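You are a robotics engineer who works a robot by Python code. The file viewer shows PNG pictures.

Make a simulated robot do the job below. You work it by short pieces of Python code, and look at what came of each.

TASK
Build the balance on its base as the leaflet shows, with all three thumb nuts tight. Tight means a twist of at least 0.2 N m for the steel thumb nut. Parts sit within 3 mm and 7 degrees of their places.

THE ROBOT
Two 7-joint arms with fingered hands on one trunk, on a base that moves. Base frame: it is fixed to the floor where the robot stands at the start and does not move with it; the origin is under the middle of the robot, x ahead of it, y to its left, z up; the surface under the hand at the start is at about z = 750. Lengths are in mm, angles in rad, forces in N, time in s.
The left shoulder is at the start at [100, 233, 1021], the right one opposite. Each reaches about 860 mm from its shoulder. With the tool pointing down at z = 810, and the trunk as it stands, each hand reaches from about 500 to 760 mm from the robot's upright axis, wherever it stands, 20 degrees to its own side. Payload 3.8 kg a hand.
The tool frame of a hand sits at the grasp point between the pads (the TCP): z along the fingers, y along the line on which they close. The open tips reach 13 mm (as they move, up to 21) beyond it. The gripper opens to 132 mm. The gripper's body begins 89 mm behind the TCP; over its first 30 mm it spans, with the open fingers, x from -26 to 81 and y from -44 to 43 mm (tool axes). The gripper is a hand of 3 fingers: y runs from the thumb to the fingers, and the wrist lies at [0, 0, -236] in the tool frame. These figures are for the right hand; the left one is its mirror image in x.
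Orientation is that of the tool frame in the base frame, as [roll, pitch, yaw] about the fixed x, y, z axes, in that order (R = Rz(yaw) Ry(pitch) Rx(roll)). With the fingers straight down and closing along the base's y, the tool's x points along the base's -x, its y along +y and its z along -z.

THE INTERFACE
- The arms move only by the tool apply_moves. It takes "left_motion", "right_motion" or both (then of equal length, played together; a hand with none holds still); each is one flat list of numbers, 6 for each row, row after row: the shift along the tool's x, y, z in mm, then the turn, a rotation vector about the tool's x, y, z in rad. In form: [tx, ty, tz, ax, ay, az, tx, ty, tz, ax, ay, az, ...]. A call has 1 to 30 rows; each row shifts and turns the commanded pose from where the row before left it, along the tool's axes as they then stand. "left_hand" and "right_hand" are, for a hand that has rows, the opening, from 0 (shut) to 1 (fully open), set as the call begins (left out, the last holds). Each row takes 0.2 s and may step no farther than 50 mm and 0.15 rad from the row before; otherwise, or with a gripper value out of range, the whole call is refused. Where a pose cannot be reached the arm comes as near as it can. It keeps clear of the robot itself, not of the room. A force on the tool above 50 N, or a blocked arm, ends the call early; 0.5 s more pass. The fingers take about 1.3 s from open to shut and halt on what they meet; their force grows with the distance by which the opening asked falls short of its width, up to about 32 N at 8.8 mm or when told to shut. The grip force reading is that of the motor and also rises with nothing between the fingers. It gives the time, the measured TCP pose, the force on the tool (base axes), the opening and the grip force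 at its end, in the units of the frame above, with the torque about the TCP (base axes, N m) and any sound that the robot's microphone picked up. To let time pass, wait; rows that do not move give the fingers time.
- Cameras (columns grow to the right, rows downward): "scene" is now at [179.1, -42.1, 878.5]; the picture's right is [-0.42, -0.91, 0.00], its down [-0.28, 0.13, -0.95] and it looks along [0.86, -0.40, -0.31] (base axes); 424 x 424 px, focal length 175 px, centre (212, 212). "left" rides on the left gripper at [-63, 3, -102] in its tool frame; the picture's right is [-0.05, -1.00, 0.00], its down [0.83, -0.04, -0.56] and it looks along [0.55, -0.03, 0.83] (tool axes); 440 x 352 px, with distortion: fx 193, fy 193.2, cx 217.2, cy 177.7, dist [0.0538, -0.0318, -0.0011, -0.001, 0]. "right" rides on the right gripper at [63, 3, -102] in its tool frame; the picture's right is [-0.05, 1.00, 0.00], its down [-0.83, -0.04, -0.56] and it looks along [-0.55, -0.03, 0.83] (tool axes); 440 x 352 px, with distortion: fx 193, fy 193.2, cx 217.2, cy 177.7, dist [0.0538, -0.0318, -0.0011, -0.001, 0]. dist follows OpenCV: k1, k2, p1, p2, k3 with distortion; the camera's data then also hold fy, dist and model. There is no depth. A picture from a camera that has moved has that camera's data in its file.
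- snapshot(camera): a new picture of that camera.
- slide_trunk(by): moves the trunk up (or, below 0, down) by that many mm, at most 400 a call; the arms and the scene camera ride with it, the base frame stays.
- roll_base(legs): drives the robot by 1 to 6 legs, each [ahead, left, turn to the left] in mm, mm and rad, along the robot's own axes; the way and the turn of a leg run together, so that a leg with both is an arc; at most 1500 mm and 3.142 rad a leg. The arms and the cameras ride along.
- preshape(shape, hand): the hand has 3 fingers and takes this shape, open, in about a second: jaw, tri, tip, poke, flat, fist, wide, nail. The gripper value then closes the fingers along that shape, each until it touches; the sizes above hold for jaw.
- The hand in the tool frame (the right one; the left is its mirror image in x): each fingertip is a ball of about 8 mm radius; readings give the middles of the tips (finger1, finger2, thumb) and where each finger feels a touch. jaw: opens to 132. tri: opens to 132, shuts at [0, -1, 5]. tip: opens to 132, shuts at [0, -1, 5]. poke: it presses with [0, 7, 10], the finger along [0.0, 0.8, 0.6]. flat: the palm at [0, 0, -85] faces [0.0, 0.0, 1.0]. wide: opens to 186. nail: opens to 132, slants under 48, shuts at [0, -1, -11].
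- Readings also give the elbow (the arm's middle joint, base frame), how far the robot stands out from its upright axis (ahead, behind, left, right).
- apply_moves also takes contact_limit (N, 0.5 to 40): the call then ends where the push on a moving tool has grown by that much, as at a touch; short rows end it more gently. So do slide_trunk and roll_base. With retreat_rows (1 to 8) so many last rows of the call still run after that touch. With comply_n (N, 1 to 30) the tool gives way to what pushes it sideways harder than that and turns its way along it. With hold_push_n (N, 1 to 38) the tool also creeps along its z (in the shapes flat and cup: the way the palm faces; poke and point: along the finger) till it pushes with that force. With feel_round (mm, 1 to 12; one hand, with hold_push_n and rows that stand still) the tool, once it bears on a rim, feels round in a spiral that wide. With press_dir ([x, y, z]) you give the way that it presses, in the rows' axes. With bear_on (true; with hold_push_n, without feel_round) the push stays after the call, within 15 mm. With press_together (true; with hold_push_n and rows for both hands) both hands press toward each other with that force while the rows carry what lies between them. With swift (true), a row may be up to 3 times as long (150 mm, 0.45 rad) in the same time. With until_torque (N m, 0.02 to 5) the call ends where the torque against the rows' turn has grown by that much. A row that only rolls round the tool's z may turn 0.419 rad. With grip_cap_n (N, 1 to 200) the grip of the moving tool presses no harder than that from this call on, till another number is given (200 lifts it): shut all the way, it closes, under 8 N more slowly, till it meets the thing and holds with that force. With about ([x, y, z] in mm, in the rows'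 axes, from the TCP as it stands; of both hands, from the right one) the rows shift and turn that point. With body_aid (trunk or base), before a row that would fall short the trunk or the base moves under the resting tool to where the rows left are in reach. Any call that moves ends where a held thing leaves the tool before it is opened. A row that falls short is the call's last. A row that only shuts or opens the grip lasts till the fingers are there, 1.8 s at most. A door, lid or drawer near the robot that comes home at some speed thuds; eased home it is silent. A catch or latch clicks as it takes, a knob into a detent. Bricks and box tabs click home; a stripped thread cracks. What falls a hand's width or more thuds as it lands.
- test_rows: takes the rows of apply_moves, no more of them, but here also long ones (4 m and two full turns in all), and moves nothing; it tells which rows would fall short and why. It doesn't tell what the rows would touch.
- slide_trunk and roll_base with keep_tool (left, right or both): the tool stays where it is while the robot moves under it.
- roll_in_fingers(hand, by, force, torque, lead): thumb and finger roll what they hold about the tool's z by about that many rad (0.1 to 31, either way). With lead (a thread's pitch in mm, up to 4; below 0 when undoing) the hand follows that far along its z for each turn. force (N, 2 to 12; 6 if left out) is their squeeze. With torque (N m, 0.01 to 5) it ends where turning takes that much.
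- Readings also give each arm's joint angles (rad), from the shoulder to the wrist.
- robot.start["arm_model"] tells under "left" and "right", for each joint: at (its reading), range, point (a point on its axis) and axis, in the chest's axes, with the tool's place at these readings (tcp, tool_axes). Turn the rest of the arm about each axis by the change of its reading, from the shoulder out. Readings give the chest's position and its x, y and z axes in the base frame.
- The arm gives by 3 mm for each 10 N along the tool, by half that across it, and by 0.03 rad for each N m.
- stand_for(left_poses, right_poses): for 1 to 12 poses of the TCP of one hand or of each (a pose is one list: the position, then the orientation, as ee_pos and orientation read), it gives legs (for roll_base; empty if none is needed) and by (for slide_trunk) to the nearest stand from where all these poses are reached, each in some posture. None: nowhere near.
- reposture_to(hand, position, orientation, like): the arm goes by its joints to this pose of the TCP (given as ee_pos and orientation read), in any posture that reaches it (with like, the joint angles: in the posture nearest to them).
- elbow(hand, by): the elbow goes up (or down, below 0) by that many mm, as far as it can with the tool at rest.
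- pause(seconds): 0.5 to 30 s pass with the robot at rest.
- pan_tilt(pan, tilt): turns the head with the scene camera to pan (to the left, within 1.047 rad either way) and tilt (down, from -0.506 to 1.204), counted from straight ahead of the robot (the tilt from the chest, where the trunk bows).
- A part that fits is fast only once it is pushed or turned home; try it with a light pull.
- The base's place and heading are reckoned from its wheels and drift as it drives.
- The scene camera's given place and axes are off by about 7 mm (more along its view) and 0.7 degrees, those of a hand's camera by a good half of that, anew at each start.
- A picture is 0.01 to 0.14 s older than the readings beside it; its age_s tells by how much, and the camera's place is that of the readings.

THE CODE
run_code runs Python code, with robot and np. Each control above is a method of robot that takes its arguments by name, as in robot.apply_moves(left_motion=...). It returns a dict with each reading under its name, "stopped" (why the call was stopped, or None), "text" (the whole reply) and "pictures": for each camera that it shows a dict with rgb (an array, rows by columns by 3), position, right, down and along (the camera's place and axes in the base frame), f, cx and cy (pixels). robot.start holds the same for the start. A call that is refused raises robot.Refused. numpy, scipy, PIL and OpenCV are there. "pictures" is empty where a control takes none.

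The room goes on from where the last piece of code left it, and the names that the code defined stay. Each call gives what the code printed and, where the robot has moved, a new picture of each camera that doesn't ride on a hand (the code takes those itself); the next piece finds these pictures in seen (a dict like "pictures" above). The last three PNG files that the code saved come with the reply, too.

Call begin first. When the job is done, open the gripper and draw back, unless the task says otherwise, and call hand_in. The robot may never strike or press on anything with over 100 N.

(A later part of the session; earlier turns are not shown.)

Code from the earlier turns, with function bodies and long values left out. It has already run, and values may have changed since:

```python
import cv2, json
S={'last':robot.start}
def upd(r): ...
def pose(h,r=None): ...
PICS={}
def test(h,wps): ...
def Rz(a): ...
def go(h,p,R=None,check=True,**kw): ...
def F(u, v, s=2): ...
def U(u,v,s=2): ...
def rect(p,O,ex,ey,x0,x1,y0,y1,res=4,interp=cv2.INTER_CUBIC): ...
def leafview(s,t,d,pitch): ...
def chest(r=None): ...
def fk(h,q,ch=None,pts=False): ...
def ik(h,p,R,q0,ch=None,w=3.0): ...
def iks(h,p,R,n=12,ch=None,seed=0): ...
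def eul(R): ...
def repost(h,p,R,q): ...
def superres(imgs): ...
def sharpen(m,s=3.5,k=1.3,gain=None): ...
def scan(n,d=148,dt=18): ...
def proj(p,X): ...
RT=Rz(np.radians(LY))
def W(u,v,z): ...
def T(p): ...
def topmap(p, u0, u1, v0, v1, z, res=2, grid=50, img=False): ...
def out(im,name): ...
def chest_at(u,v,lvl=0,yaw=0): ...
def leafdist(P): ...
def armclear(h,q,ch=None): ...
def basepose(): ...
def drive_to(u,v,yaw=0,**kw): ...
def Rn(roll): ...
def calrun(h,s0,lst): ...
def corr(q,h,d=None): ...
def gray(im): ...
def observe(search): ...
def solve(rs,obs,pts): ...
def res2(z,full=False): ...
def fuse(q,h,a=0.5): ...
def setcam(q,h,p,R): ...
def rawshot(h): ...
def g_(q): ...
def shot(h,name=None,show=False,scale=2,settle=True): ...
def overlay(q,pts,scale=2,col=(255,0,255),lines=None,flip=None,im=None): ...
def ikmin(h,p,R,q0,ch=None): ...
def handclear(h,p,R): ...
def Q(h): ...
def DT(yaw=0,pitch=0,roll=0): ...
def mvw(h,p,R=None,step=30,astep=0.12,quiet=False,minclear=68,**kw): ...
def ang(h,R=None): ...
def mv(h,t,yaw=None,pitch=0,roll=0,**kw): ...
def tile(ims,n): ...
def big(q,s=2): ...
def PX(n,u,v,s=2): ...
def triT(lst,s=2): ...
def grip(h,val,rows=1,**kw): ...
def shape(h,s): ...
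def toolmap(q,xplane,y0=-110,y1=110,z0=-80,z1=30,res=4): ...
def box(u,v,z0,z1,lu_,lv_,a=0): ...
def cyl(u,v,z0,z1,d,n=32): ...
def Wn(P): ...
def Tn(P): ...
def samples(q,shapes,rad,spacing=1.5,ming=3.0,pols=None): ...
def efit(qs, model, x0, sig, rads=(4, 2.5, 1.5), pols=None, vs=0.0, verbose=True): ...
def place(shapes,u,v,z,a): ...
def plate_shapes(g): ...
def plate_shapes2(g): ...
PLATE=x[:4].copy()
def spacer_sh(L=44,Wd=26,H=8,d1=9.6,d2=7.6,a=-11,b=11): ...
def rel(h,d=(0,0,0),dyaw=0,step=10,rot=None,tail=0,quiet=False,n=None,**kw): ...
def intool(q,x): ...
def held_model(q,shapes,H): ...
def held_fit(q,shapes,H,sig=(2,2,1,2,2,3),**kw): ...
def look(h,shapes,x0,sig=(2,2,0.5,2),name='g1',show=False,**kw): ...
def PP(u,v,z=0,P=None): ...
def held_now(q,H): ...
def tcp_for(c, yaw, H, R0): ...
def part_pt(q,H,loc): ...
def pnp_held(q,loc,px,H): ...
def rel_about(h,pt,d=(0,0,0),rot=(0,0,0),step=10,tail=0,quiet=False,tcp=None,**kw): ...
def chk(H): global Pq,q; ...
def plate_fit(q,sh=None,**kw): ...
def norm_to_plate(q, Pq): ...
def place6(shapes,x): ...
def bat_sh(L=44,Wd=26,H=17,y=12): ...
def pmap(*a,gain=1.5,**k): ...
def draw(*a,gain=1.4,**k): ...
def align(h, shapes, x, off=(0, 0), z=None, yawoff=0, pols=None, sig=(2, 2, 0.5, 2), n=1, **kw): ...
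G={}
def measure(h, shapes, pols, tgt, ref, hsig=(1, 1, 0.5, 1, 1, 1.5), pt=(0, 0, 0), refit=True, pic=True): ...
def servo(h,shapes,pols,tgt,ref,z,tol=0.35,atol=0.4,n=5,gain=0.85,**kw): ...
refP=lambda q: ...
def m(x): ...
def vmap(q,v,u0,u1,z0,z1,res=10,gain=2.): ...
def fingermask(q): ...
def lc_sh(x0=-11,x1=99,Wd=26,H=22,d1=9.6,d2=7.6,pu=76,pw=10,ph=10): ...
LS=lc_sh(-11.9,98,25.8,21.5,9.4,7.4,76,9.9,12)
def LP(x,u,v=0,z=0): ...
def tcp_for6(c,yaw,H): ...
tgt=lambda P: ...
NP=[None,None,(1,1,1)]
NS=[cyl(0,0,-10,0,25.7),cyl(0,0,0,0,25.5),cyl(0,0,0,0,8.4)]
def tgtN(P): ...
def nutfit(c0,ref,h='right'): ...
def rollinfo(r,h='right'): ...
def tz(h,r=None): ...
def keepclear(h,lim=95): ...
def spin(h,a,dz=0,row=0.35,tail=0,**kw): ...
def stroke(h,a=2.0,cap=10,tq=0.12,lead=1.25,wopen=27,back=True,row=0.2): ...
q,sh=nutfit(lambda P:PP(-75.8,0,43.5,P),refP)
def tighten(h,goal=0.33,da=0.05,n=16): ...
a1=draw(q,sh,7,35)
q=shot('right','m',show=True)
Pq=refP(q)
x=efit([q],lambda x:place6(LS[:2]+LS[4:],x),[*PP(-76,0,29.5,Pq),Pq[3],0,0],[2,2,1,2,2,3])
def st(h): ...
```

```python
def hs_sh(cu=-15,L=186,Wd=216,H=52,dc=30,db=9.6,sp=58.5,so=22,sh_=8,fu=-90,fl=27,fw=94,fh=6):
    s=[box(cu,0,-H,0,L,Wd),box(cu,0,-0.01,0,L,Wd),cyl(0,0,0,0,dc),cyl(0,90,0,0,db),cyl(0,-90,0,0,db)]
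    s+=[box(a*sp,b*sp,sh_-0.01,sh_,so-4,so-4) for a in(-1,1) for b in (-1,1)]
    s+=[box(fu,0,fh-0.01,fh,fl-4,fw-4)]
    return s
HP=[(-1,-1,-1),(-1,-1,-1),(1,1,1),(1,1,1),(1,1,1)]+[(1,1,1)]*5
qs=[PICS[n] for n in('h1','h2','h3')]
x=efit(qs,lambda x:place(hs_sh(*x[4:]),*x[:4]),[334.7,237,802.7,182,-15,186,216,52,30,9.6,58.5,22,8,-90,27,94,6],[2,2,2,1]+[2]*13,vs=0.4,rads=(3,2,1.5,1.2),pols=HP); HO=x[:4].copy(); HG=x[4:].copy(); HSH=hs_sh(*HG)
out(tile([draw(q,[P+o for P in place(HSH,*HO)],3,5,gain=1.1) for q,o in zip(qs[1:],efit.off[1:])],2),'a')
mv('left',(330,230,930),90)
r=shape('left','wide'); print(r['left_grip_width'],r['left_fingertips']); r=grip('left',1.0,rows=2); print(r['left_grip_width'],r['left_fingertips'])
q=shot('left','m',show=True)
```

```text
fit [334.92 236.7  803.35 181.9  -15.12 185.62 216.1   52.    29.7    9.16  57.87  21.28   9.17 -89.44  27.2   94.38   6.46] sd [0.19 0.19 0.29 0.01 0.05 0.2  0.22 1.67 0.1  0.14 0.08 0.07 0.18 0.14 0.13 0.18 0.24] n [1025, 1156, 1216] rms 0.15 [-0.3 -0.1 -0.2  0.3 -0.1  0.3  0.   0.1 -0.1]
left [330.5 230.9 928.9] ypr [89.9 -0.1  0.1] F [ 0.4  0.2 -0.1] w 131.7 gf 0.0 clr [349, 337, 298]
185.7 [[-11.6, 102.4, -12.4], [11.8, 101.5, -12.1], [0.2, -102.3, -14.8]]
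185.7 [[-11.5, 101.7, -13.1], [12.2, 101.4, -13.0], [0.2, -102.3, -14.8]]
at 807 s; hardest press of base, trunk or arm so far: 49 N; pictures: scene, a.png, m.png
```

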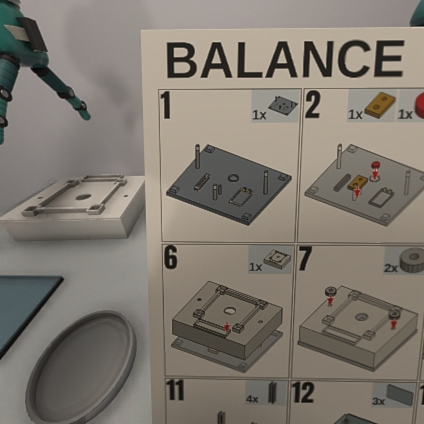

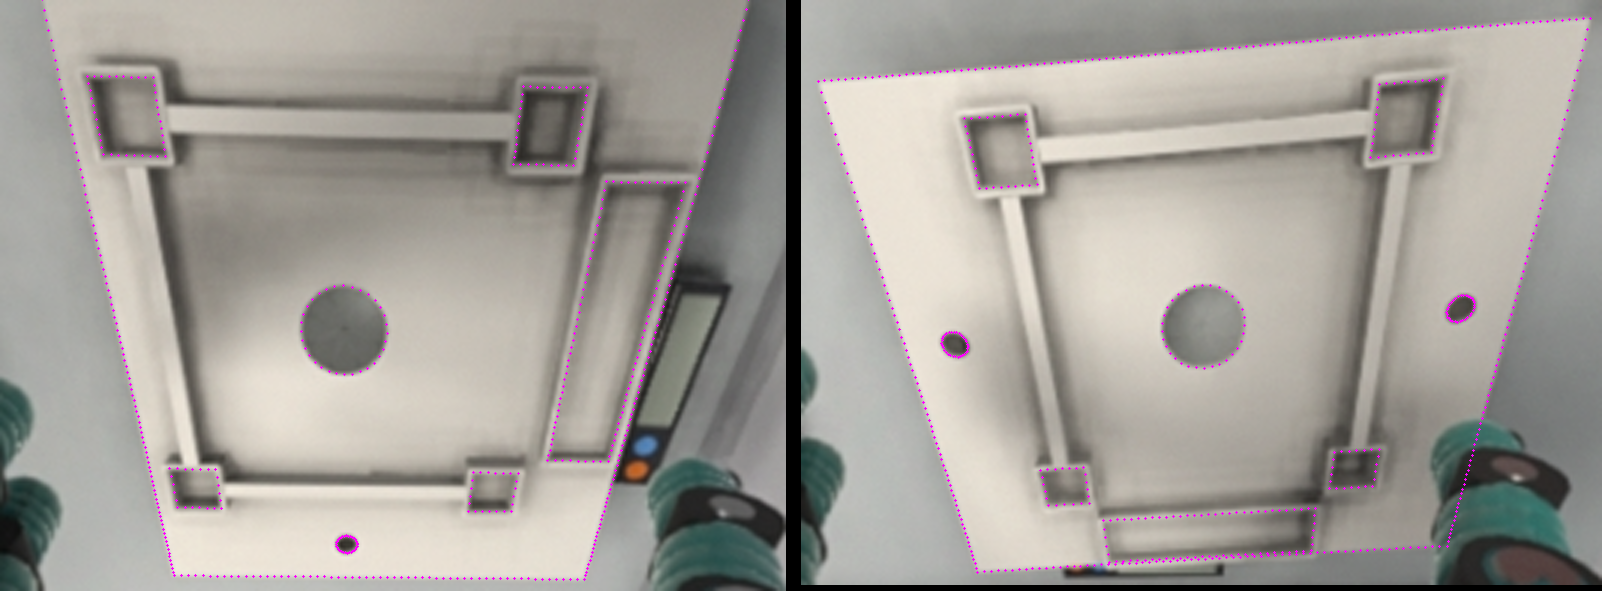

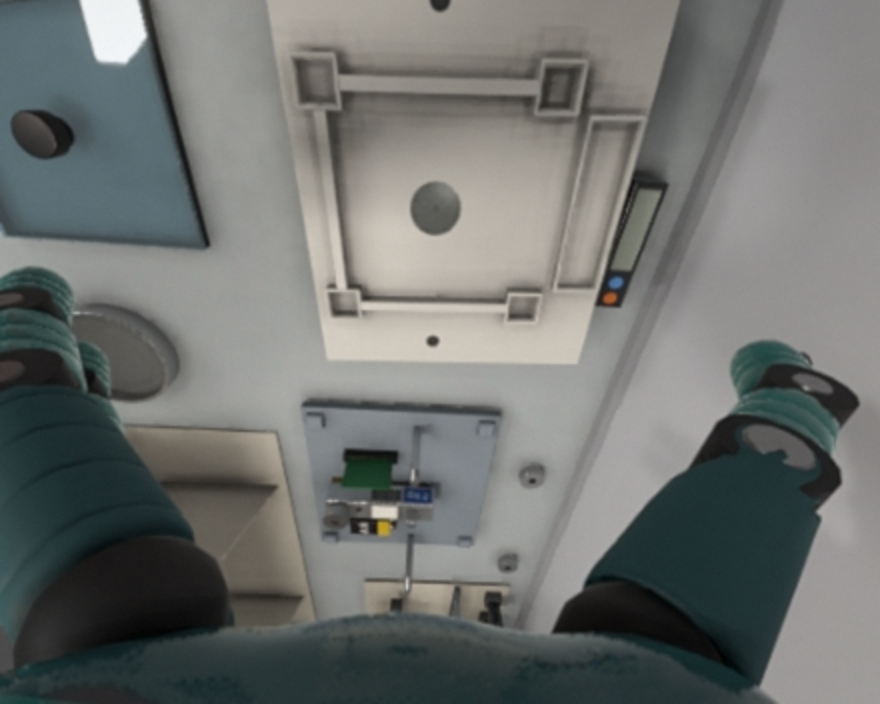

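```python
ims=[toolmap(q,0,-130,-50,-70,20,res=6)]
r=grip('left',0.7,rows=2); print(r['left_grip_width'],r['left_fingertips']); q=shot('left'); ims.append(toolmap(q,0,-110,-30,-70,20,res=6))
shape('left','jaw'); r=grip('left',123/132); print(r['left_fingertips']); q=shot('left'); ims.append(toolmap(q,0,-110,-30,-70,20,res=6))
out(tile(ims,3),'a')
def rails(x): return place([box(0,58,x[0]-.01,x[0],90,x[1]),box(0,-58,x[0]-.01,x[0],90,x[1]),box(58,0,x[0]-.01,x[0],x[1],90)],*HO)
qs=[PICS[n] for n in('h1','h2','h3')]
efit(qs,rails,[9,6],[2,2],pols=[(-1,-1,-1)]*3,vs=0.2,rads=(2,1.5,1.2))
out(draw(PICS['t2'],place([box(58,58,0,9,21.4,21.4),box(58,0,0,9,6,95),box(0,58,0,9,95,6)],*HO),5,5,gain=1.2),'b')
```

```text
130.6 [[-12.0, 71.9, 5.5], [12.7, 71.5, 5.8], [-0.1, -74.3, 4.2]]
[[-13.3, 67.7, 6.1], [11.5, 68.0, 6.2], [-0.3, -69.0, 4.8]]
fit [9.67 5.89] sd [0.13 0.03] n [318, 358, 378] rms 0.13 [-0.1 -0.1  0.   0.3 -0.3 -0.   0.2  0.2  0. ]
at 812 s; hardest press of base, trunk or arm so far: 49 N; pictures: scene, a.png, b.png
```

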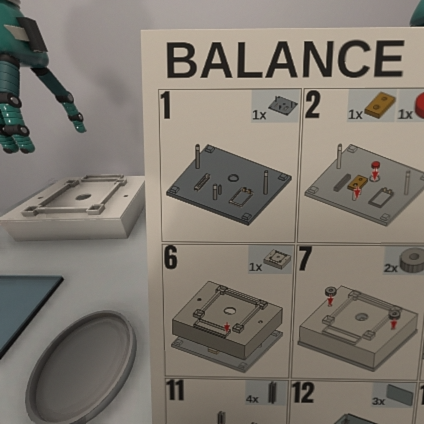

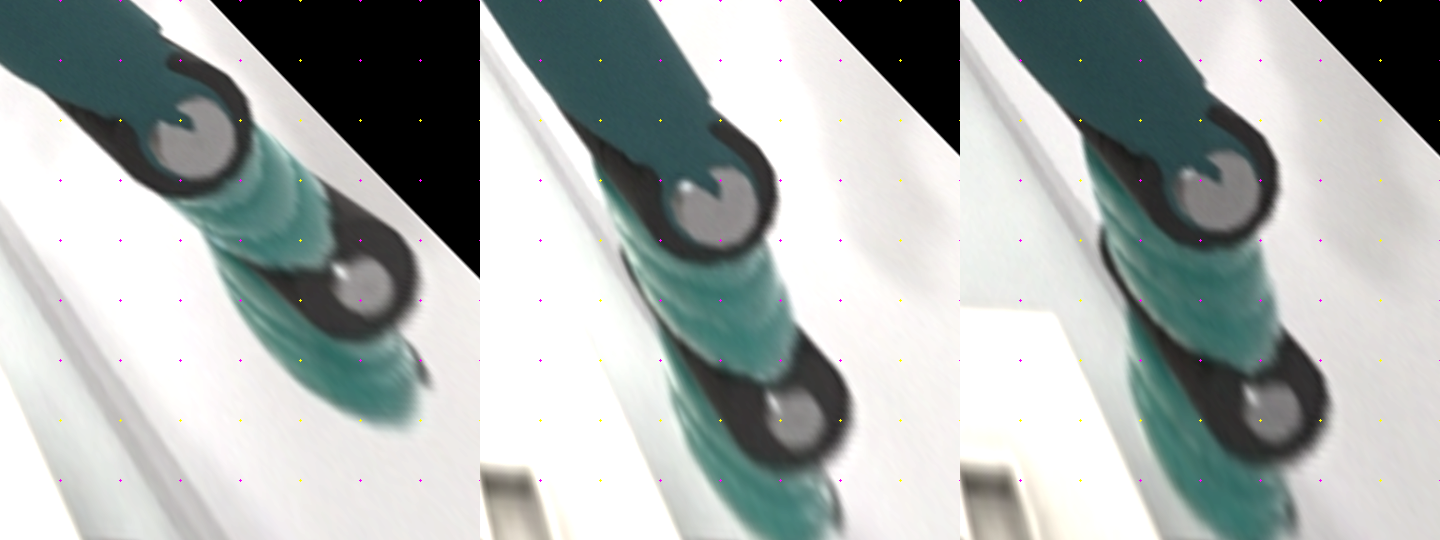

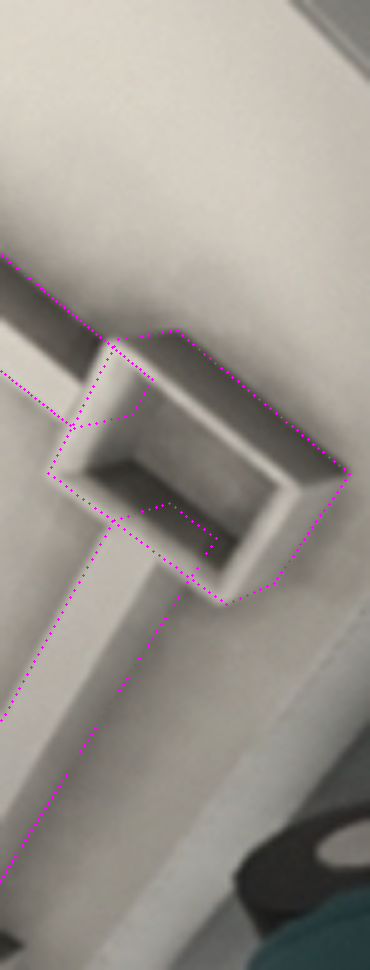

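```python
def hs_sh2():
    s=[box(-15,0,-0.01,0,185.8,216),cyl(0,0,0,0,29.8),cyl(0,90,0,0,9.2),cyl(0,-90,0,0,9.2)]
    s+=[box(a*57.95,b*57.95,9.4,9.41,17.3,17.3) for a in(-1,1) for b in (-1,1)]
    s+=[box(-89.45,0,6.45,6.46,23.2,90.4),box(58,0,9.6,9.61,5.9,90)]
    return s
HSH=hs_sh2(); HP=[(-1,-1,-1)]+[(1,1,1)]*8+[(-1,-1,-1)]
grip('left',1.0)
g=LP(HO,-13.5,0,0)
mv('left',(g[0],g[1],900),HO[3]); print(Q('left'))
mv('left',(g[0],g[1],840),HO[3],contact_limit=4)
q,x,t=look('left',HSH,HO,pols=HP)
g=LP(x,-13.5,1.0,0); dy=x[3]-ang('left',q['tcp'][1])[0]; dy=(dy+180)%360-180
rel('left',(g[0]-t[0],g[1]-t[1],x[2]+19-t[2]),dyaw=dy,step=5,contact_limit=3)
q,x,t=look('left',HSH,x,pols=HP,show=True)
rel('left',(0,0,-8),step=1,contact_limit=2.5)
q,x,t=look('left',HSH,x,pols=HP,show=True)
```

```text
left [347.9 235.5 899. ] ypr [-178.1    0.1    0.1] F [ 0.6  0.8 -0.2] w 131.7 gf 0.1 clr [351, 341, 315]
[ 1.822  1.274 -1.517  1.658 -1.407  1.367  2.367]
left [349.2 238.6 840.7] ypr [-178.3    0.1    0. ] F [-0.3 -0.1  0.8] w 131.7 gf 0.0 clr [349, 324, 317]
fit [335.47 236.74 803.66 181.9 ] sd [0.02 0.03 0.04 0.02] n [985] rms 0.23 
  tcp [349.  238.2 842.3] part-tcp [-13.56  -1.43 -38.69] yaw [-178.19    0.1     0.15]
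left [349.9 233.8 820.8] ypr [-178.3    0.1    0. ] F [0.5 0.3 0.1] w 131.7 gf 0.0 clr [348, 319, 315]
fit [336.39 236.36 802.96 181.99] sd [0.01 0.03 0.03 0.02] n [1021] rms 0.27 
  tcp [349.9 234.9 821.4] part-tcp [-13.46   1.44 -18.47] yaw [-178.15    0.11    0.18]
left [350.  236.6 814.2] ypr [-178.3   -0.     0.1] F [0.3 0.7 1.7] w 131.7 gf 0.0 clr [347, 318, 315]
   | left_touch: [[-12.4, 74.2, 13.6], [12.5, 74.1, 12.7], [-0.5, -75.0, 12.2]]
fit [335.35 236.99 802.86 181.98] sd [0.01 0.03 0.03 0.02] n [991] rms 0.27 
  tcp [349.6 236.3 814.2] part-tcp [-14.23   0.72 -11.36] yaw [-178.18    0.08    0.2 ]
at 824 s; hardest press of base, trunk or arm so far: 49 N; pictures: scene, g1.png
```

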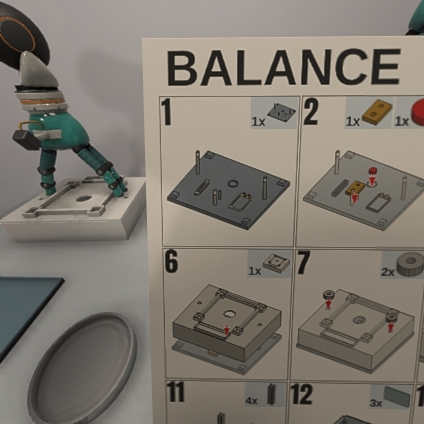

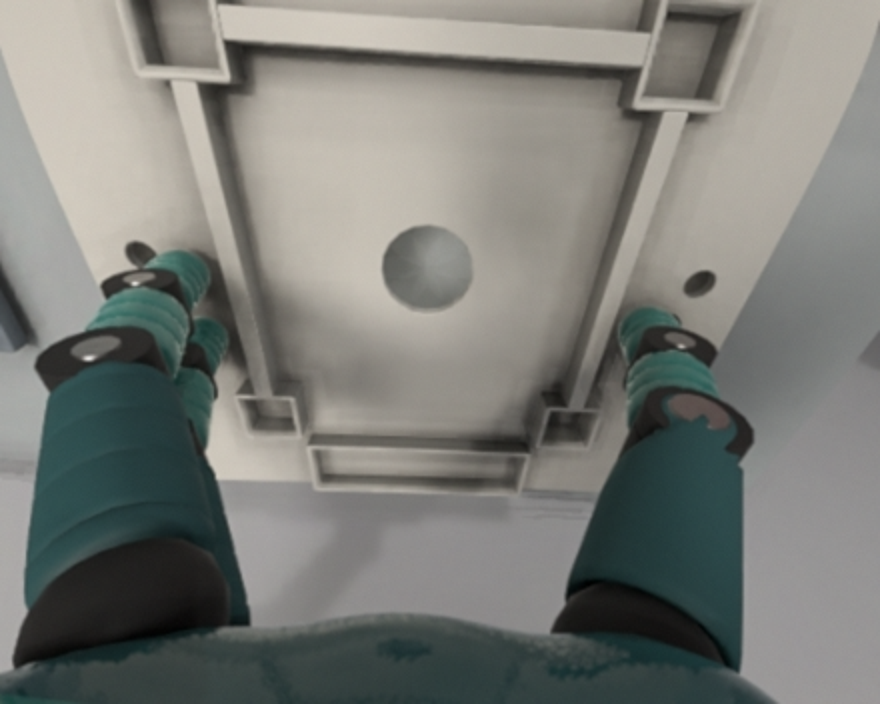

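```python
r=upd(robot.apply_moves(left_motion=[0.]*6*8,left_hand=0,hold_push_n=3,grip_cap_n=7)); st('left')
r=upd(robot.apply_moves(left_motion=[0.]*6*5,left_hand=0,hold_push_n=3,grip_cap_n=24)); st('left'); print(r['left_fingertips'])
q,x,t=look('left',HSH,x,pols=HP); HELD=intool(q,x); print(HELD[0])
rel('left',(0,0,7),step=2,tail=3)
H2=HELD
for i in range(3):
    upd(robot.pause(seconds=3)); q=shot('left','g2'); H2,sh=held_fit(q,HSH,H2,sig=(2,2,2,2,3,2),pols=HP); print(H2[0],held_now(q,H2)); st('left')
out(draw(q,sh,2,5,gain=1.1),'a')
```

```text
left [349.8 236.1 814.2] ypr [-178.3    0.1    0.3] F [ 0.1 -0.1  3.3] w 115.2 gf 7.3 clr [348, 318, 315]
   | left_touch: [[-11.5, 64.3, 8.3], [12.4, 60.7, 5.7], [0.5, -63.5, 3.9]]
left [349.8 236.1 814.5] ypr [-178.3    0.1    0.3] F [-0.   0.4  3.2] w 113.8 gf 24.4 clr [348, 318, 315]
   | left_touch: [[-11.1, 60.4, 6.8], [11.7, 59.8, 6.3], [-0.1, -63.2, 4.7]]
[[-11.8, 65.4, 5.2], [12.3, 63.7, 4.3], [0.4, -67.9, 4.1]]
fit [335.38 236.99 802.85 181.99] sd [0.01 0.03 0.03 0.02] n [1044] rms 0.26 
  tcp [349.5 235.7 814.6] part-tcp [-14.11   1.25 -11.75] yaw [-178.19    0.09    0.28]
[-14.041  -1.752  11.769]
left [350.3 235.7 819. ] ypr [-178.3    0.1    0.1] F [ 0.   0.1 -2.7] w 113.4 gf 23.8 clr [348, 319, 315]
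   | left_touch: [[-10.8, 60.0, 5.3], [11.9, 58.9, 5.2], [-0.4, -62.8, 3.8]]
fit [ 0.01  0.19  0.26  0.02  0.02 -0.04] sd [0.01 0.04 0.03 0.03 0.04 0.02] n [1027] rms 0.25 
[-14.03   -1.563  12.025] (array([335.93 , 236.885, 807.253]), array([  -0.183,   -0.035, -177.971]))
left [350.3 235.7 818.7] ypr [-178.3    0.1    0.1] F [ 0.2 -0.3 -3. ] w 113.4 gf 24.3 clr [348, 320, 316]
   | left_touch: [[-11.5, 60.2, 4.4], [11.9, 58.6, 5.6], [-0.5, -63.1, 4.4]]
fit [-0.01 -0.24  0.04  0.05 -0.11  0.01] sd [0.01 0.04 0.03 0.03 0.04 0.02] n [1022] rms 0.26 
[-14.043  -1.8    12.068] (array([335.935, 237.026, 807.209]), array([  -0.232,   -0.141, -177.977]))
left [350.4 235.6 818.7] ypr [-178.3    0.1    0.1] F [ 0.2 -0.2 -2.9] w 113.8 gf 24.3 clr [348, 320, 316]
   | left_touch: [[-12.8, 59.2, 4.8], [11.2, 59.8, 5.6], [0.1, -64.2, 3.8]]
fit [ 0.    0.03 -0.02  0.01  0.02  0.  ] sd [0.01 0.04 0.03 0.03 0.04 0.02] n [1025] rms 0.26 
[-14.038  -1.775  12.044] (array([335.94 , 236.999, 807.233]), array([  -0.244,   -0.126, -177.981]))
left [350.4 235.6 818.7] ypr [-178.3    0.1    0.1] F [ 0.1  0.1 -2.9] w 113.8 gf 24.2 clr [348, 320, 316]
   | left_touch: [[-12.4, 59.0, 5.6], [10.8, 59.0, 5.2], [-0.5, -63.6, 3.7]]
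at 839 s; hardest press of base, trunk or arm so far: 49 N; pictures: scene, a.png
```

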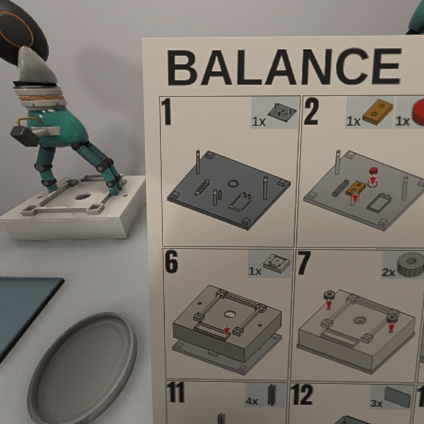

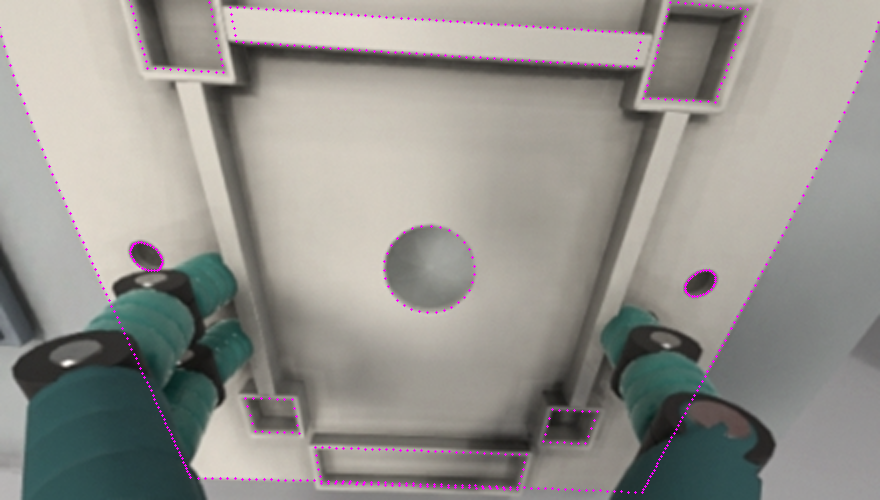

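```python
G['H']=H2
rel('left',(-5,0,38),step=5)
for k in range(3):
    p,R=pose('left'); mvw('left',p,Rz(np.radians(-60.9))@R,astep=0.06,contact_limit=None) if False else mvw('left',p,Rz(np.radians(-60.9))@R,astep=0.06)
q=shot('left','g2'); H2,sh=held_fit(q,HSH,G['H'],sig=(2,2,2,2,3,2),pols=HP); print(H2[0],held_now(q,H2),Q('left')); G['H']=H2
```

```text
left [344.9 235.  857.9] ypr [-178.3   -0.     0.1] F [-1.4 -0.3 -2.6] w 113.8 gf 24.2 clr [350, 323, 312]
   | left_touch: [[-10.6, 59.4, 5.1], [11.8, 59.0, 5.1], [0.1, -62.4, 3.5]]
left [344.5 234.1 858.3] ypr [121.1   0.2  -0.1] F [ 0.2  0.  -3. ] w 113.8 gf 23.6 clr [347, 321, 310]
   | left_touch: [[-12.3, 59.7, 5.1], [11.5, 58.2, 5.3], [0.6, -62.1, 3.6]]
left [344.7 235.2 857.7] ypr [60.2  0.3 -0.1] F [-0.2  0.3 -2.9] w 113.8 gf 23.9 clr [350, 321, 310]
   | left_touch: [[-10.8, 59.1, 6.2], [11.9, 59.0, 5.1], [0.5, -62.7, 4.3]]
left [344.7 234.7 856.7] ypr [-0.8  0.5 -0.2] F [ 0.6 -0.8 -2.8] w 113.8 gf 23.9 clr [348, 320, 310]
   | left_touch: [[-12.6, 58.7, 5.5], [12.1, 58.7, 5.0], [-0.1, -63.3, 5.0]]
fit [ 0.06 -0.31  0.03  0.05  0.61  0.12] sd [0.01 0.04 0.03 0.03 0.03 0.02] n [1022] rms 0.26 
[-13.975  -2.08   12.075] (array([358.405, 232.835, 845.77 ]), array([-0.599,  0.14 , -0.698])) [ 1.677  1.253 -1.428  1.681 -1.508  1.333 -0.789]
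at 856 s; hardest press of base, trunk or arm so far: 49 N; pictures: scene
```

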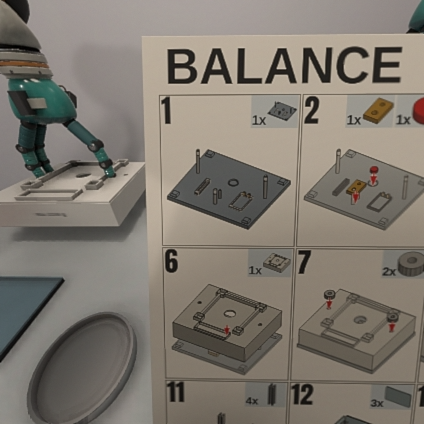

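```python
shape('right','jaw'); grip('right',1.0)
mv('right',(315,-310,930),90,20); mv('right',(300,-285,845),90,35)
qr=shot('right','o1'); Pr=refP(qr); print(Pr); PR0=Pr
p,R=tcp_for6((345,232,900),PLATE[3],G['H']); mvw('left',p,R,step=8)
p,R=tcp_for6(PP(0,0,900-PLATE[2]),PLATE[3],G['H']); mvw('left',p,R,step=14)
q=shot('left','g2',show=True); H2,sh=held_fit(q,HSH,G['H'],sig=(2,2,2,2,3,2),pols=HP); G['H']=H2; c,a=held_now(q,H2); print(H2[0],c-PP(0,0,52),a)
qr=shot('right','o2'); Rr=RT.T@q['tcp'][1]@H2[1]
overlay(qr,None,lines=[Wn(np.array([[-108,-108,z],[78,-108,z],[78,108,z],[-108,108,z],[-108,-108,z]])@Rr.T+c) for z in (0,-52)],scale=3).save('a.png')
```

```text
right [ 316.5 -311.2  930.7] ypr [90.4 19.9  0.1] F [ 0.  -0.4 -0.1] w 131.1 gf 0.1 clr [242, 192, 171]
right [ 299.6 -285.2  843.7] ypr [89.7 34.6 -0.1] F [ 0.1  0.8 -0.8] w 131.1 gf 0.1 clr [211, 114, 152]
[329.592 -69.372 764.773  -0.905]
left [331.1 235.2 913.4] ypr [-0.8  0.5  0.1] F [-0.2  0.4 -2.1] w 113.8 gf 24.2 clr [352, 330, 301]
   | left_touch: [[-11.4, 58.8, 6.0], [12.5, 59.0, 5.2], [0.3, -62.9, 4.2]]
left [315.2 -65.  910.1] ypr [-0.8  0.7  0.4] F [ 0.3  0.9 -3. ] w 113.7 gf 23.9 clr [264, 199, 167]
   | left_touch: [[-12.1, 58.6, 5.2], [12.7, 58.4, 5.3], [0.0, -63.0, 4.5]]
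fit [-0.09 -0.05  0.04  0.02 -0.01  0.04] sd [0.01 0.04 0.03 0.03 0.03 0.02] n [1041] rms 0.26 
[-14.069  -2.125  12.11 ] [ 0.818  0.331 80.7  ] [-0.097 -0.157 -0.67 ]
at 872 s; hardest press of base, trunk or arm so far: 49 N; pictures: scene, g2.png, a.png
```

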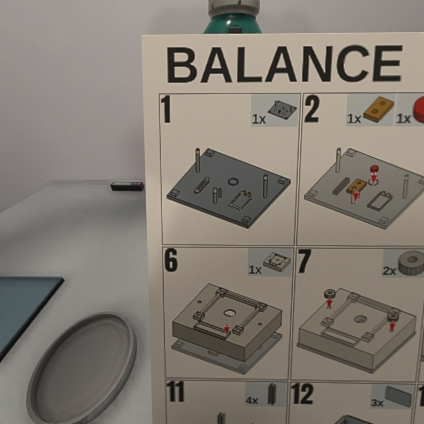

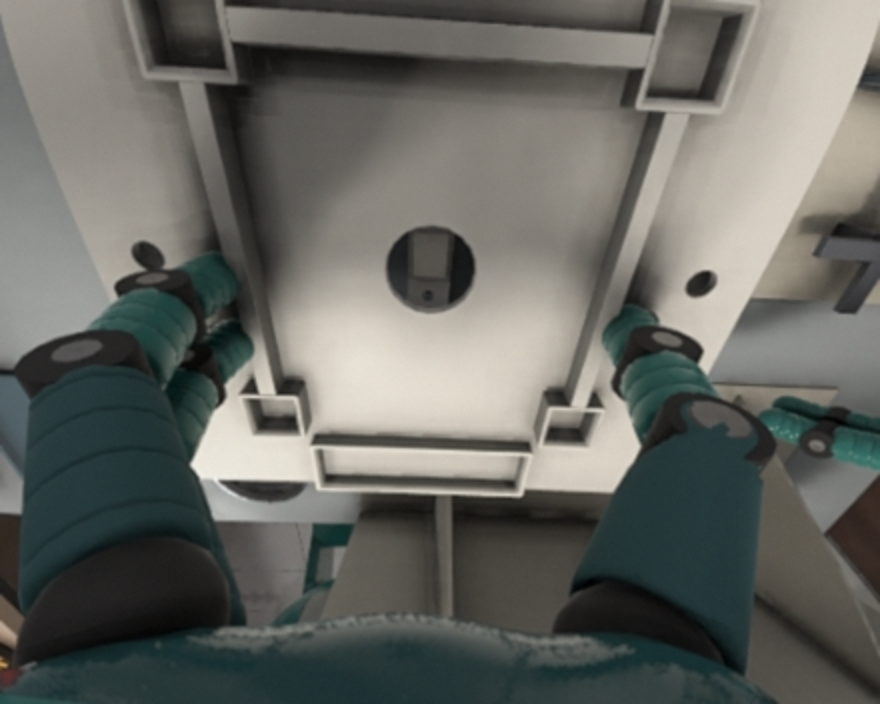

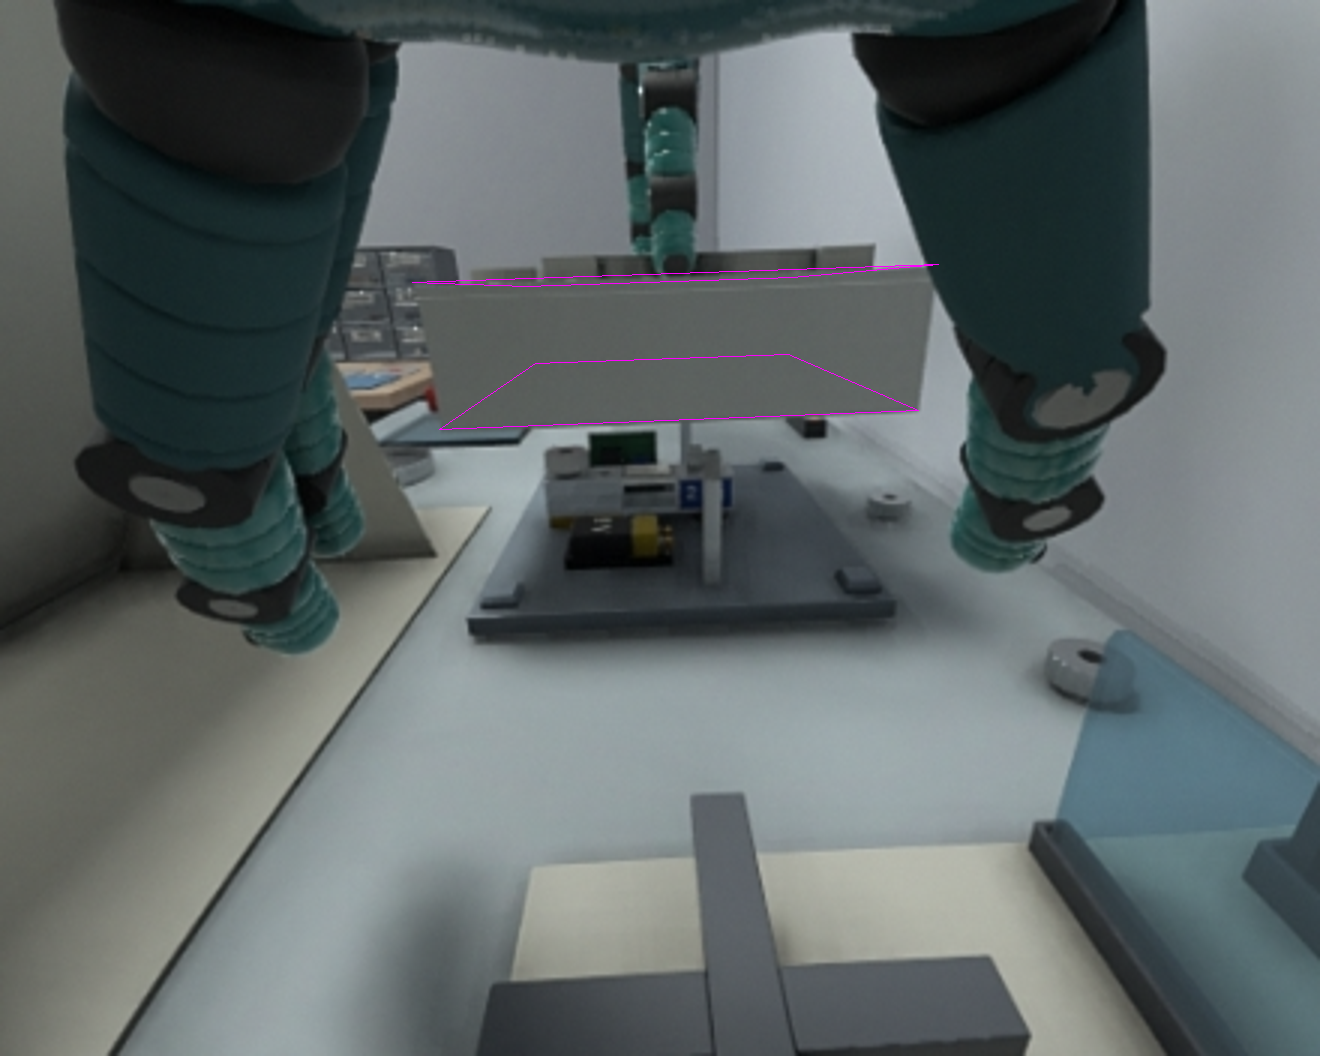

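```python
PLATE=np.array([328.6,-67.15,765.9,-0.7])
refC=lambda q:PLATE
tgt=lambda P:(PP(0,0,52,P),P[3])
kw=dict(hsig=(1,1,1,1,1,1))
rel('left',(-0.5,-0.3,-40),step=5,contact_limit=4)
e,ea=servo('left',HSH,HP,tgt,refC,18,tol=0.5,n=3,atol=0.25,**kw)
q=G['q']; lc=place(LS,*PP(-76,0,29.6),-1.5)
qr=shot('right','o2')
out(tile([draw(q,[G['sh'][1],lc[4],lc[1]],7,10,gain=2.5,roi=G['sh'][1]),draw(qr,[G['sh'][0]]+place([box(-15,0,-8,0,188,218)],*PLATE),4,10)],2),'a')
```

```text
left [313.  -65.7 870.7] ypr [-0.8  0.7  0.4] F [ 0.3  0.3 -2.8] w 113.7 gf 23.7 clr [254, 176, 165]
   | left_touch: [[-11.6, 59.0, 4.5], [12.1, 59.1, 4.8], [0.3, -62.9, 4.3]]
  err [-1.33 -0.6  41.71] yaw 0.04 tilt [-0.1 -0.2] held [-14.1  -2.1  12.1] F [-0.   0.2 -2.8]
  err [-0.8   1.32 17.89] yaw 0.05 tilt [-0.1 -0.3] held [-14.1  -2.1  12.2] F [-0.4  0.1 -2.5]
  err [ 0.61  0.25 17.17] yaw 0.05 tilt [-0.1 -0.3] held [-14.1  -2.1  12.2] F [ 0.3 -0.  -3. ]
at 878 s; hardest press of base, trunk or arm so far: 49 N; pictures: scene, a.png
```

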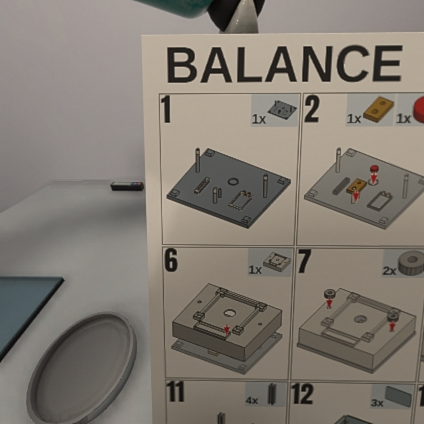

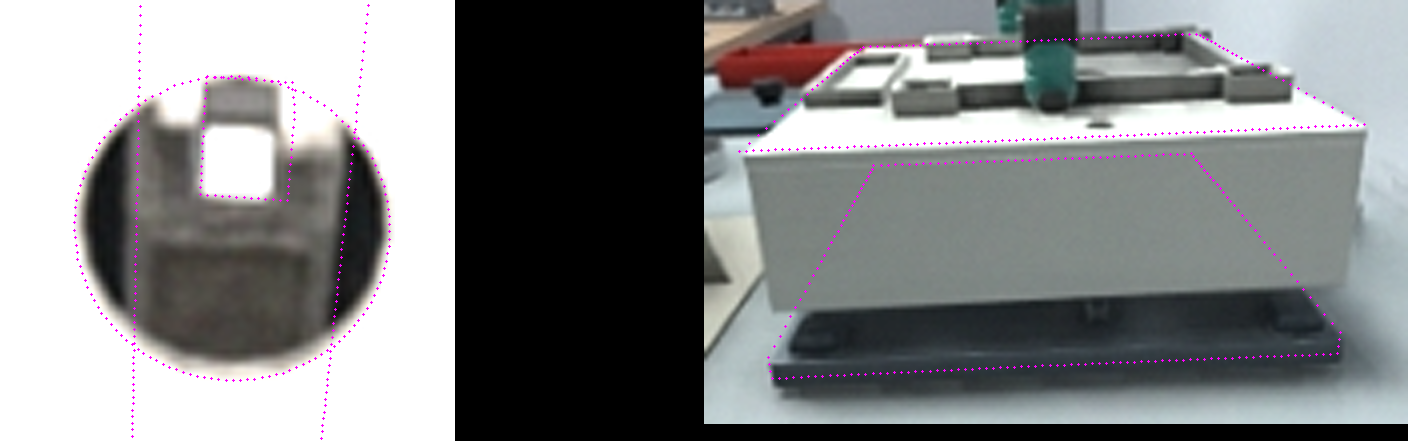

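```python
rel('left',(-0.3,0,-20),step=1,contact_limit=4.5)
e,ea=measure('left',HSH,HP,tgt,refC,**kw)
qr=shot('right','o2')
out(tile([cv2.resize(G['q']['rgb'],None,fx=2,fy=2),draw(qr,[G['sh'][0]]+place([box(-15,0,-8,0,188,218)],*PLATE),4,10)],2),'a')
```

```text
STOPPED stopped in row 18 (left hand): the force on the tool changed by as much as was asked; the commanded pose now lies on the row's line, as far along as the tool got
left [315.4 -65.1 833.8] ypr [-0.8  0.7  0.4] F [-0.   0.1 -3.2] w 113.6 gf 24.4 clr [243, 158, 167]
   | left_touch: [[-12.1, 58.3, 5.7], [12.1, 58.5, 4.9], [-0.2, -63.3, 3.9]]
  err [1.01 0.05 4.5 ] yaw -0.01 tilt [-0.  -0.3] held [-14.   -2.   12.1] F [-0.7  0.2 -2.4]
at 883 s; hardest press of base, trunk or arm so far: 49 N; pictures: scene, a.png
```

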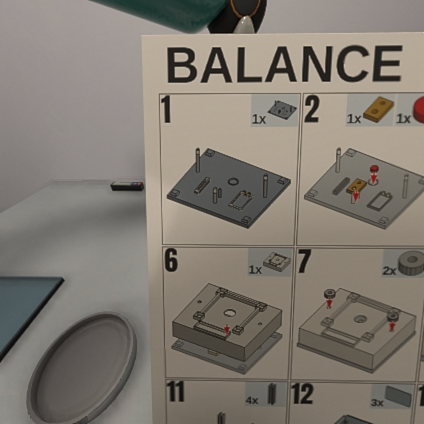

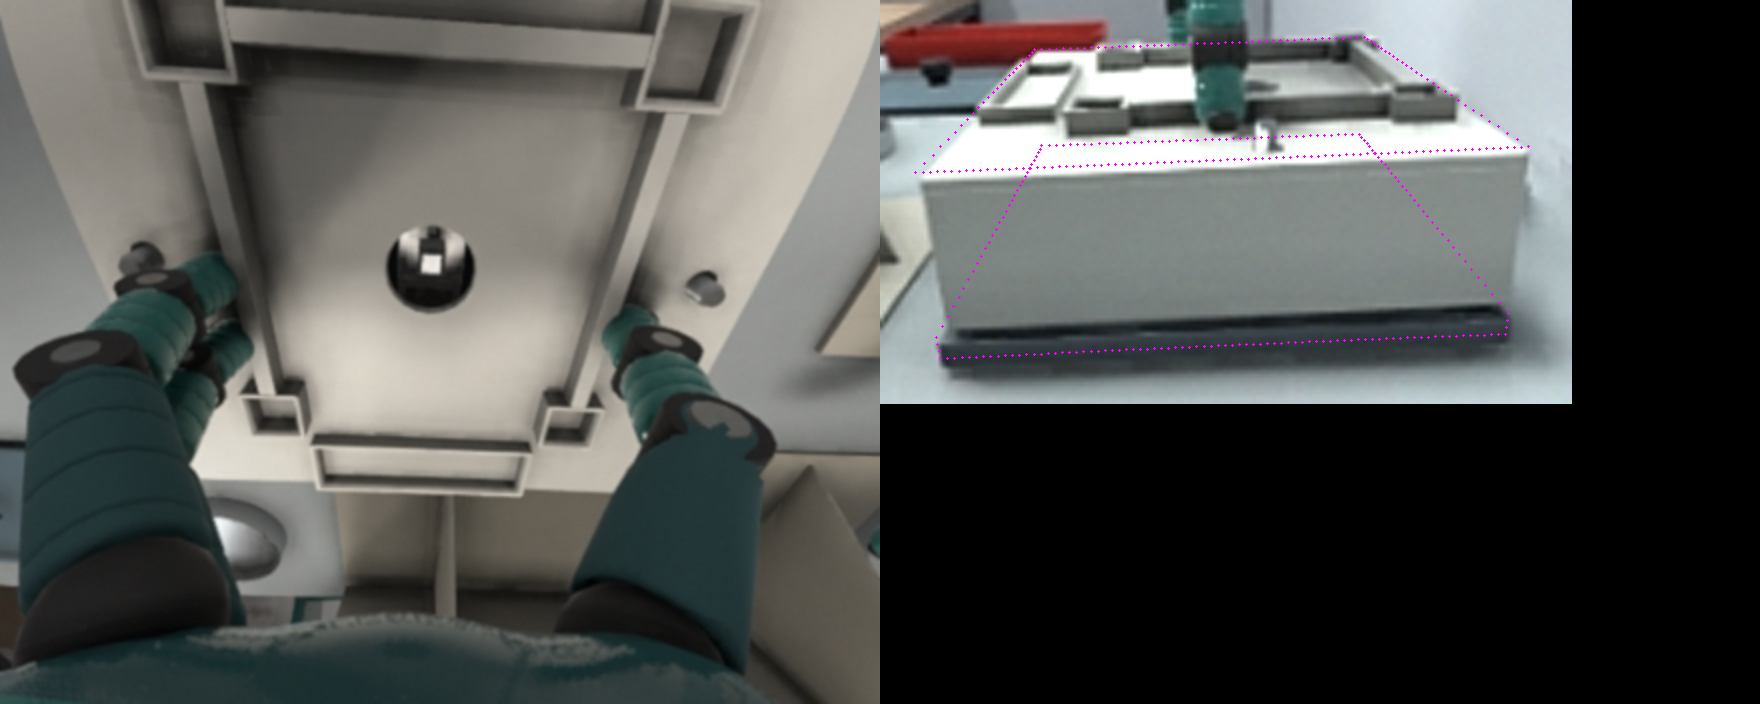

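```python
rel('left',(-0.9,0,0.2),tail=1,quiet=True)
rel('left',(0,0,-8),step=1,contact_limit=6)
e,ea=measure('left',HSH,HP,tgt,refC,**kw)
qr=shot('right','o2')
out(draw(qr,[G['sh'][0]]+place([box(-15,0,-8,0,188,218)],*PLATE),5,10),'a')
```

```text
STOPPED stopped in row 6 (left hand): the force on the tool changed by as much as was asked; the commanded pose now lies on the row's line, as far along as the tool got
left [316.5 -65.8 830.7] ypr [-0.6  0.6  0.3] F [-0.3  0.9 -3.4] w 113.4 gf 24.4 clr [242, 157, 166]
   | left_touch: [[-11.9, 59.1, 4.6], [12.2, 59.1, 5.4], [-0.2, -63.2, 3.9]]
  err [ 1.27 -1.18  2.22] yaw 0.08 tilt [-0.1 -0.1] held [-14.1  -2.1  12.2] F [ 0.3  0.2 -3.1]
at 887 s; hardest press of base, trunk or arm so far: 49 N; pictures: scene, a.png
```

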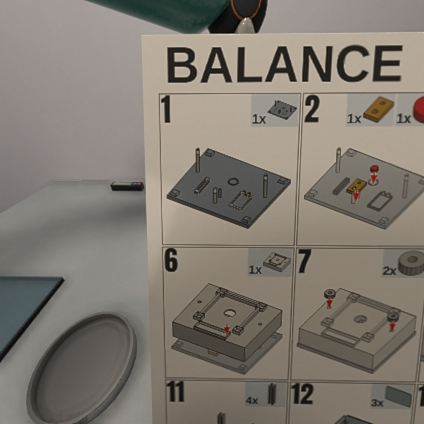

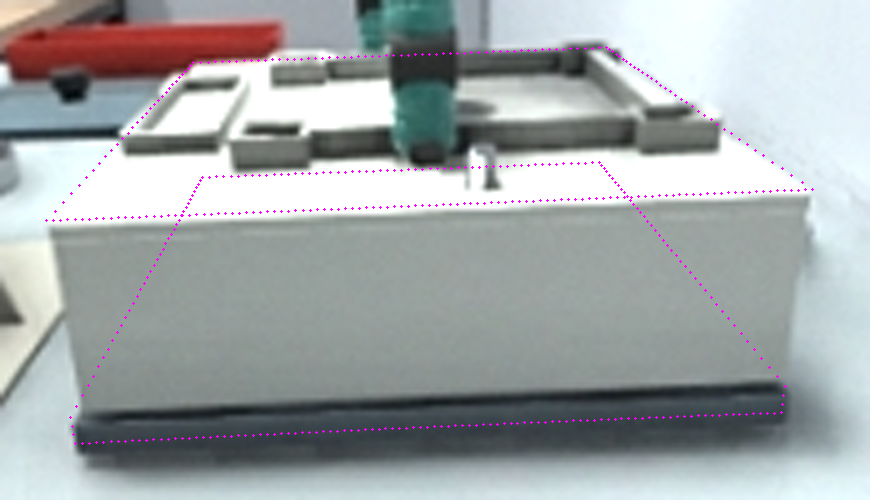

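```python
r=upd(robot.apply_moves(left_motion=[0.]*6*10,hold_push_n=4,comply_n=2)); st('left')
e,ea=measure('left',HSH,HP,tgt,refC,**kw)
qr=shot('right','o2')
out(draw(qr,[G['sh'][0]]+place([box(-15,0,-8,0,188,218)],*PLATE),5,10),'a')
```

```text
left [315.2 -65.  827.7] ypr [-0.7  0.7  0.1] F [-0.1  0.2  0.4] w 113.4 gf 24.4 clr [241, 155, 166]
   | left_touch: [[-11.4, 58.9, 5.1], [13.0, 59.0, 5.7], [-0.1, -62.9, 4.3]]
  err [ 1.1  -0.36 -0.94] yaw -0.03 tilt [-0.1  0.1] held [-14.   -2.1  12. ] F [-0.  -0.   0.5]
at 890 s; hardest press of base, trunk or arm so far: 49 N; pictures: scene, a.png
```

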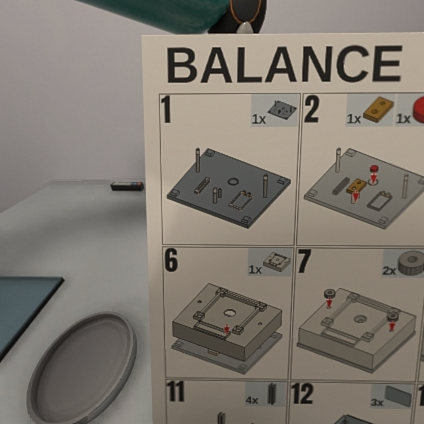

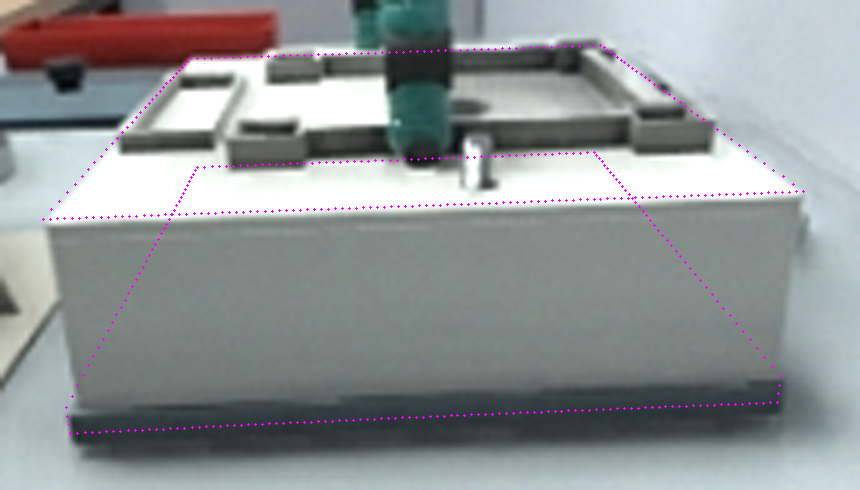

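```python
grip('left',127/132); st('left'); rel('left',(0,0,50),step=8)
mv('right',(315,-310,930),90,20,quiet=True); mv('right',(330,-340,960),0,quiet=True)
HS2=HSH[:2]+HSH[4:]; HP2=HP[:2]+HP[4:]
HOU=np.array([*PP(0,0,52),PLATE[3]]); xs=[]
for t,yaw in [((320,-67,900),0),((320,-60,910),90),((335,-67,910),170)]:
    mv('left',t,yaw,quiet=True); q,x,t=look('left',HS2,HOU,sig=(2,2,2,1),pols=HP2,rads=(3,2,1.5)); xs.append(x)
print(np.mean(xs,0))
print(test('left',[(W(457,-49,880),DT(180)),(W(457,-49,764),DT(180))]))
out(draw(q,place(HSH,*x),2,10,gain=1.1),'a')
```

```text
left [315.4 -65.7 828.7] ypr [-0.8  0.7  0.3] F [-0.  -0.1  1.1] w 126.1 gf 0.0 clr [242, 155, 167]
   | left_touch: [[-10.6, 71.8, 12.6], [11.9, 72.0, 12.5], [-0.2, -73.0, 12.8]]
left [313.8 -64.7 877.8] ypr [-0.8  0.7  0.4] F [0.6 0.1 0. ] w 127.1 gf 0.1 clr [255, 179, 167]
fit [328.91 -67.07 817.3   -0.72] sd [0.02 0.03 0.05 0.02] n [969] rms 0.23 
  tcp [321.4 -67.4 900.2] part-tcp [  7.55   0.34 -82.87] yaw [-0.21  0.16  0.03]
fit [328.97 -67.43 818.17  -0.81] sd [0.03 0.05 0.07 0.03] n [844] rms 0.21 
  tcp [320.2 -59.9 910.1] part-tcp [  8.77  -7.56 -91.9 ] yaw [90.48 -0.17  0.11]
fit [329.52 -67.68 817.85  -0.75] sd [0.04 0.03 0.06 0.03] n [794] rms 0.22 
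  tcp [333.9 -66.4 909.5] part-tcp [ -4.37  -1.31 -91.63] yaw [170.12   0.24   0.  ]
[329.134 -67.392 817.775  -0.759]
left hand would fall short: row 2 (row 2: the arm is stretched; short by 58.0 mm and 0.0 rad; the last pose is in reach with the trunk moved by -50.0 mm; with body_aid the robot looks for a place from which the rows are in reach)
left fingertips at the last pose, as now bent (base frame): [[623.0, -516.0, 759.0], [647.0, -521.0, 758.0], [671.0, -379.0, 760.0]]
at 908 s; hardest press of base, trunk or arm so far: 49 N; pictures: scene, a.png
```

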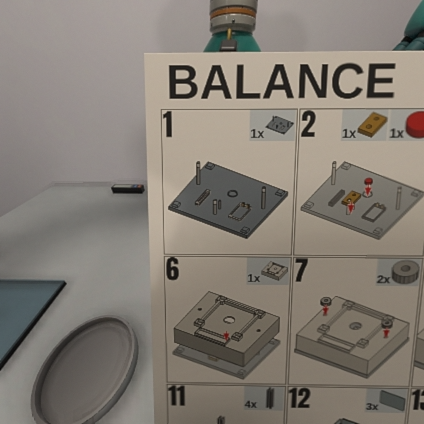

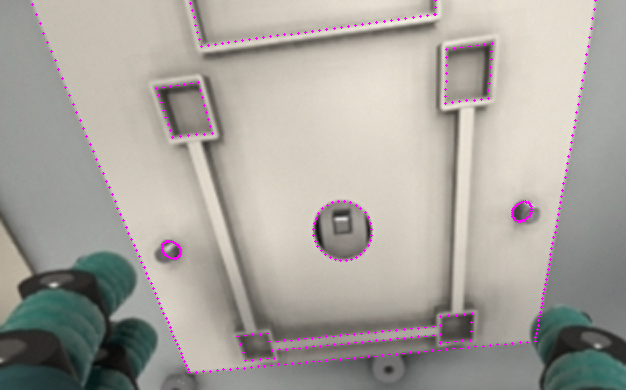

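```python
HOU=np.mean(xs,0)
mv('left',(300,100,930),90,quiet=True); mv('left',(280,230,950),0,quiet=True)
shape('right','tip'); grip('right',35/132)
mv('right',(440,-228,900),0); keepclear('right',140)
mv('right',(457,-225.3,795),0,contact_limit=4); keepclear('right',100)
q,x,t=look('right',NS,[458.2,-225.3,764.7,0],sig=(2,2,0.3,.01),pols=NP)
mv('right',(x[0]-0.3,x[1]-0.8,x[2]+0.7),0,step=5,minclear=62,contact_limit=3)
q,x,t=look('right',NS,x,sig=(2,2,0.3,.01),pols=NP); out(draw(q,place(NS,*x),6,30),'a')
```

```text
right [ 441.7 -226.3  900.2] ypr [-0.4  0.2  0.1] F [ 0.1 -0.6  0. ] w 34.8 gf 0.0 clr [188, 206, 293]
right [ 457.1 -225.9  795. ] ypr [0.3 0.1 0.1] F [ 0.3  0.1 -0.1] w 34.8 gf 0.2 clr [131, 144, 310]
fit [ 458.99 -224.71  764.63    0.  ] sd [0.13 0.07 0.23 0.01] n [154] rms 0.14 
  tcp [ 456.8 -225.6  794.9] part-tcp [  2.2    0.87 -30.28] yaw [0.27 0.19 0.13]
right [ 457.9 -224.4  765.7] ypr [-0.3 -0.5  0.1] F [-0.6 -0.7  0.6] w 34.8 gf 0.1 clr [111, 123, 315]
fit [ 458.73 -224.65  764.63    0.  ] sd [0.13 0.05 0.2  0.01] n [182] rms 0.16 
  tcp [ 457.8 -224.3  765.1] part-tcp [ 0.94 -0.32 -0.43] yaw [-0.3  -0.44  0.08]
at 928 s; hardest press of base, trunk or arm so far: 49 N; pictures: scene, a.png
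```

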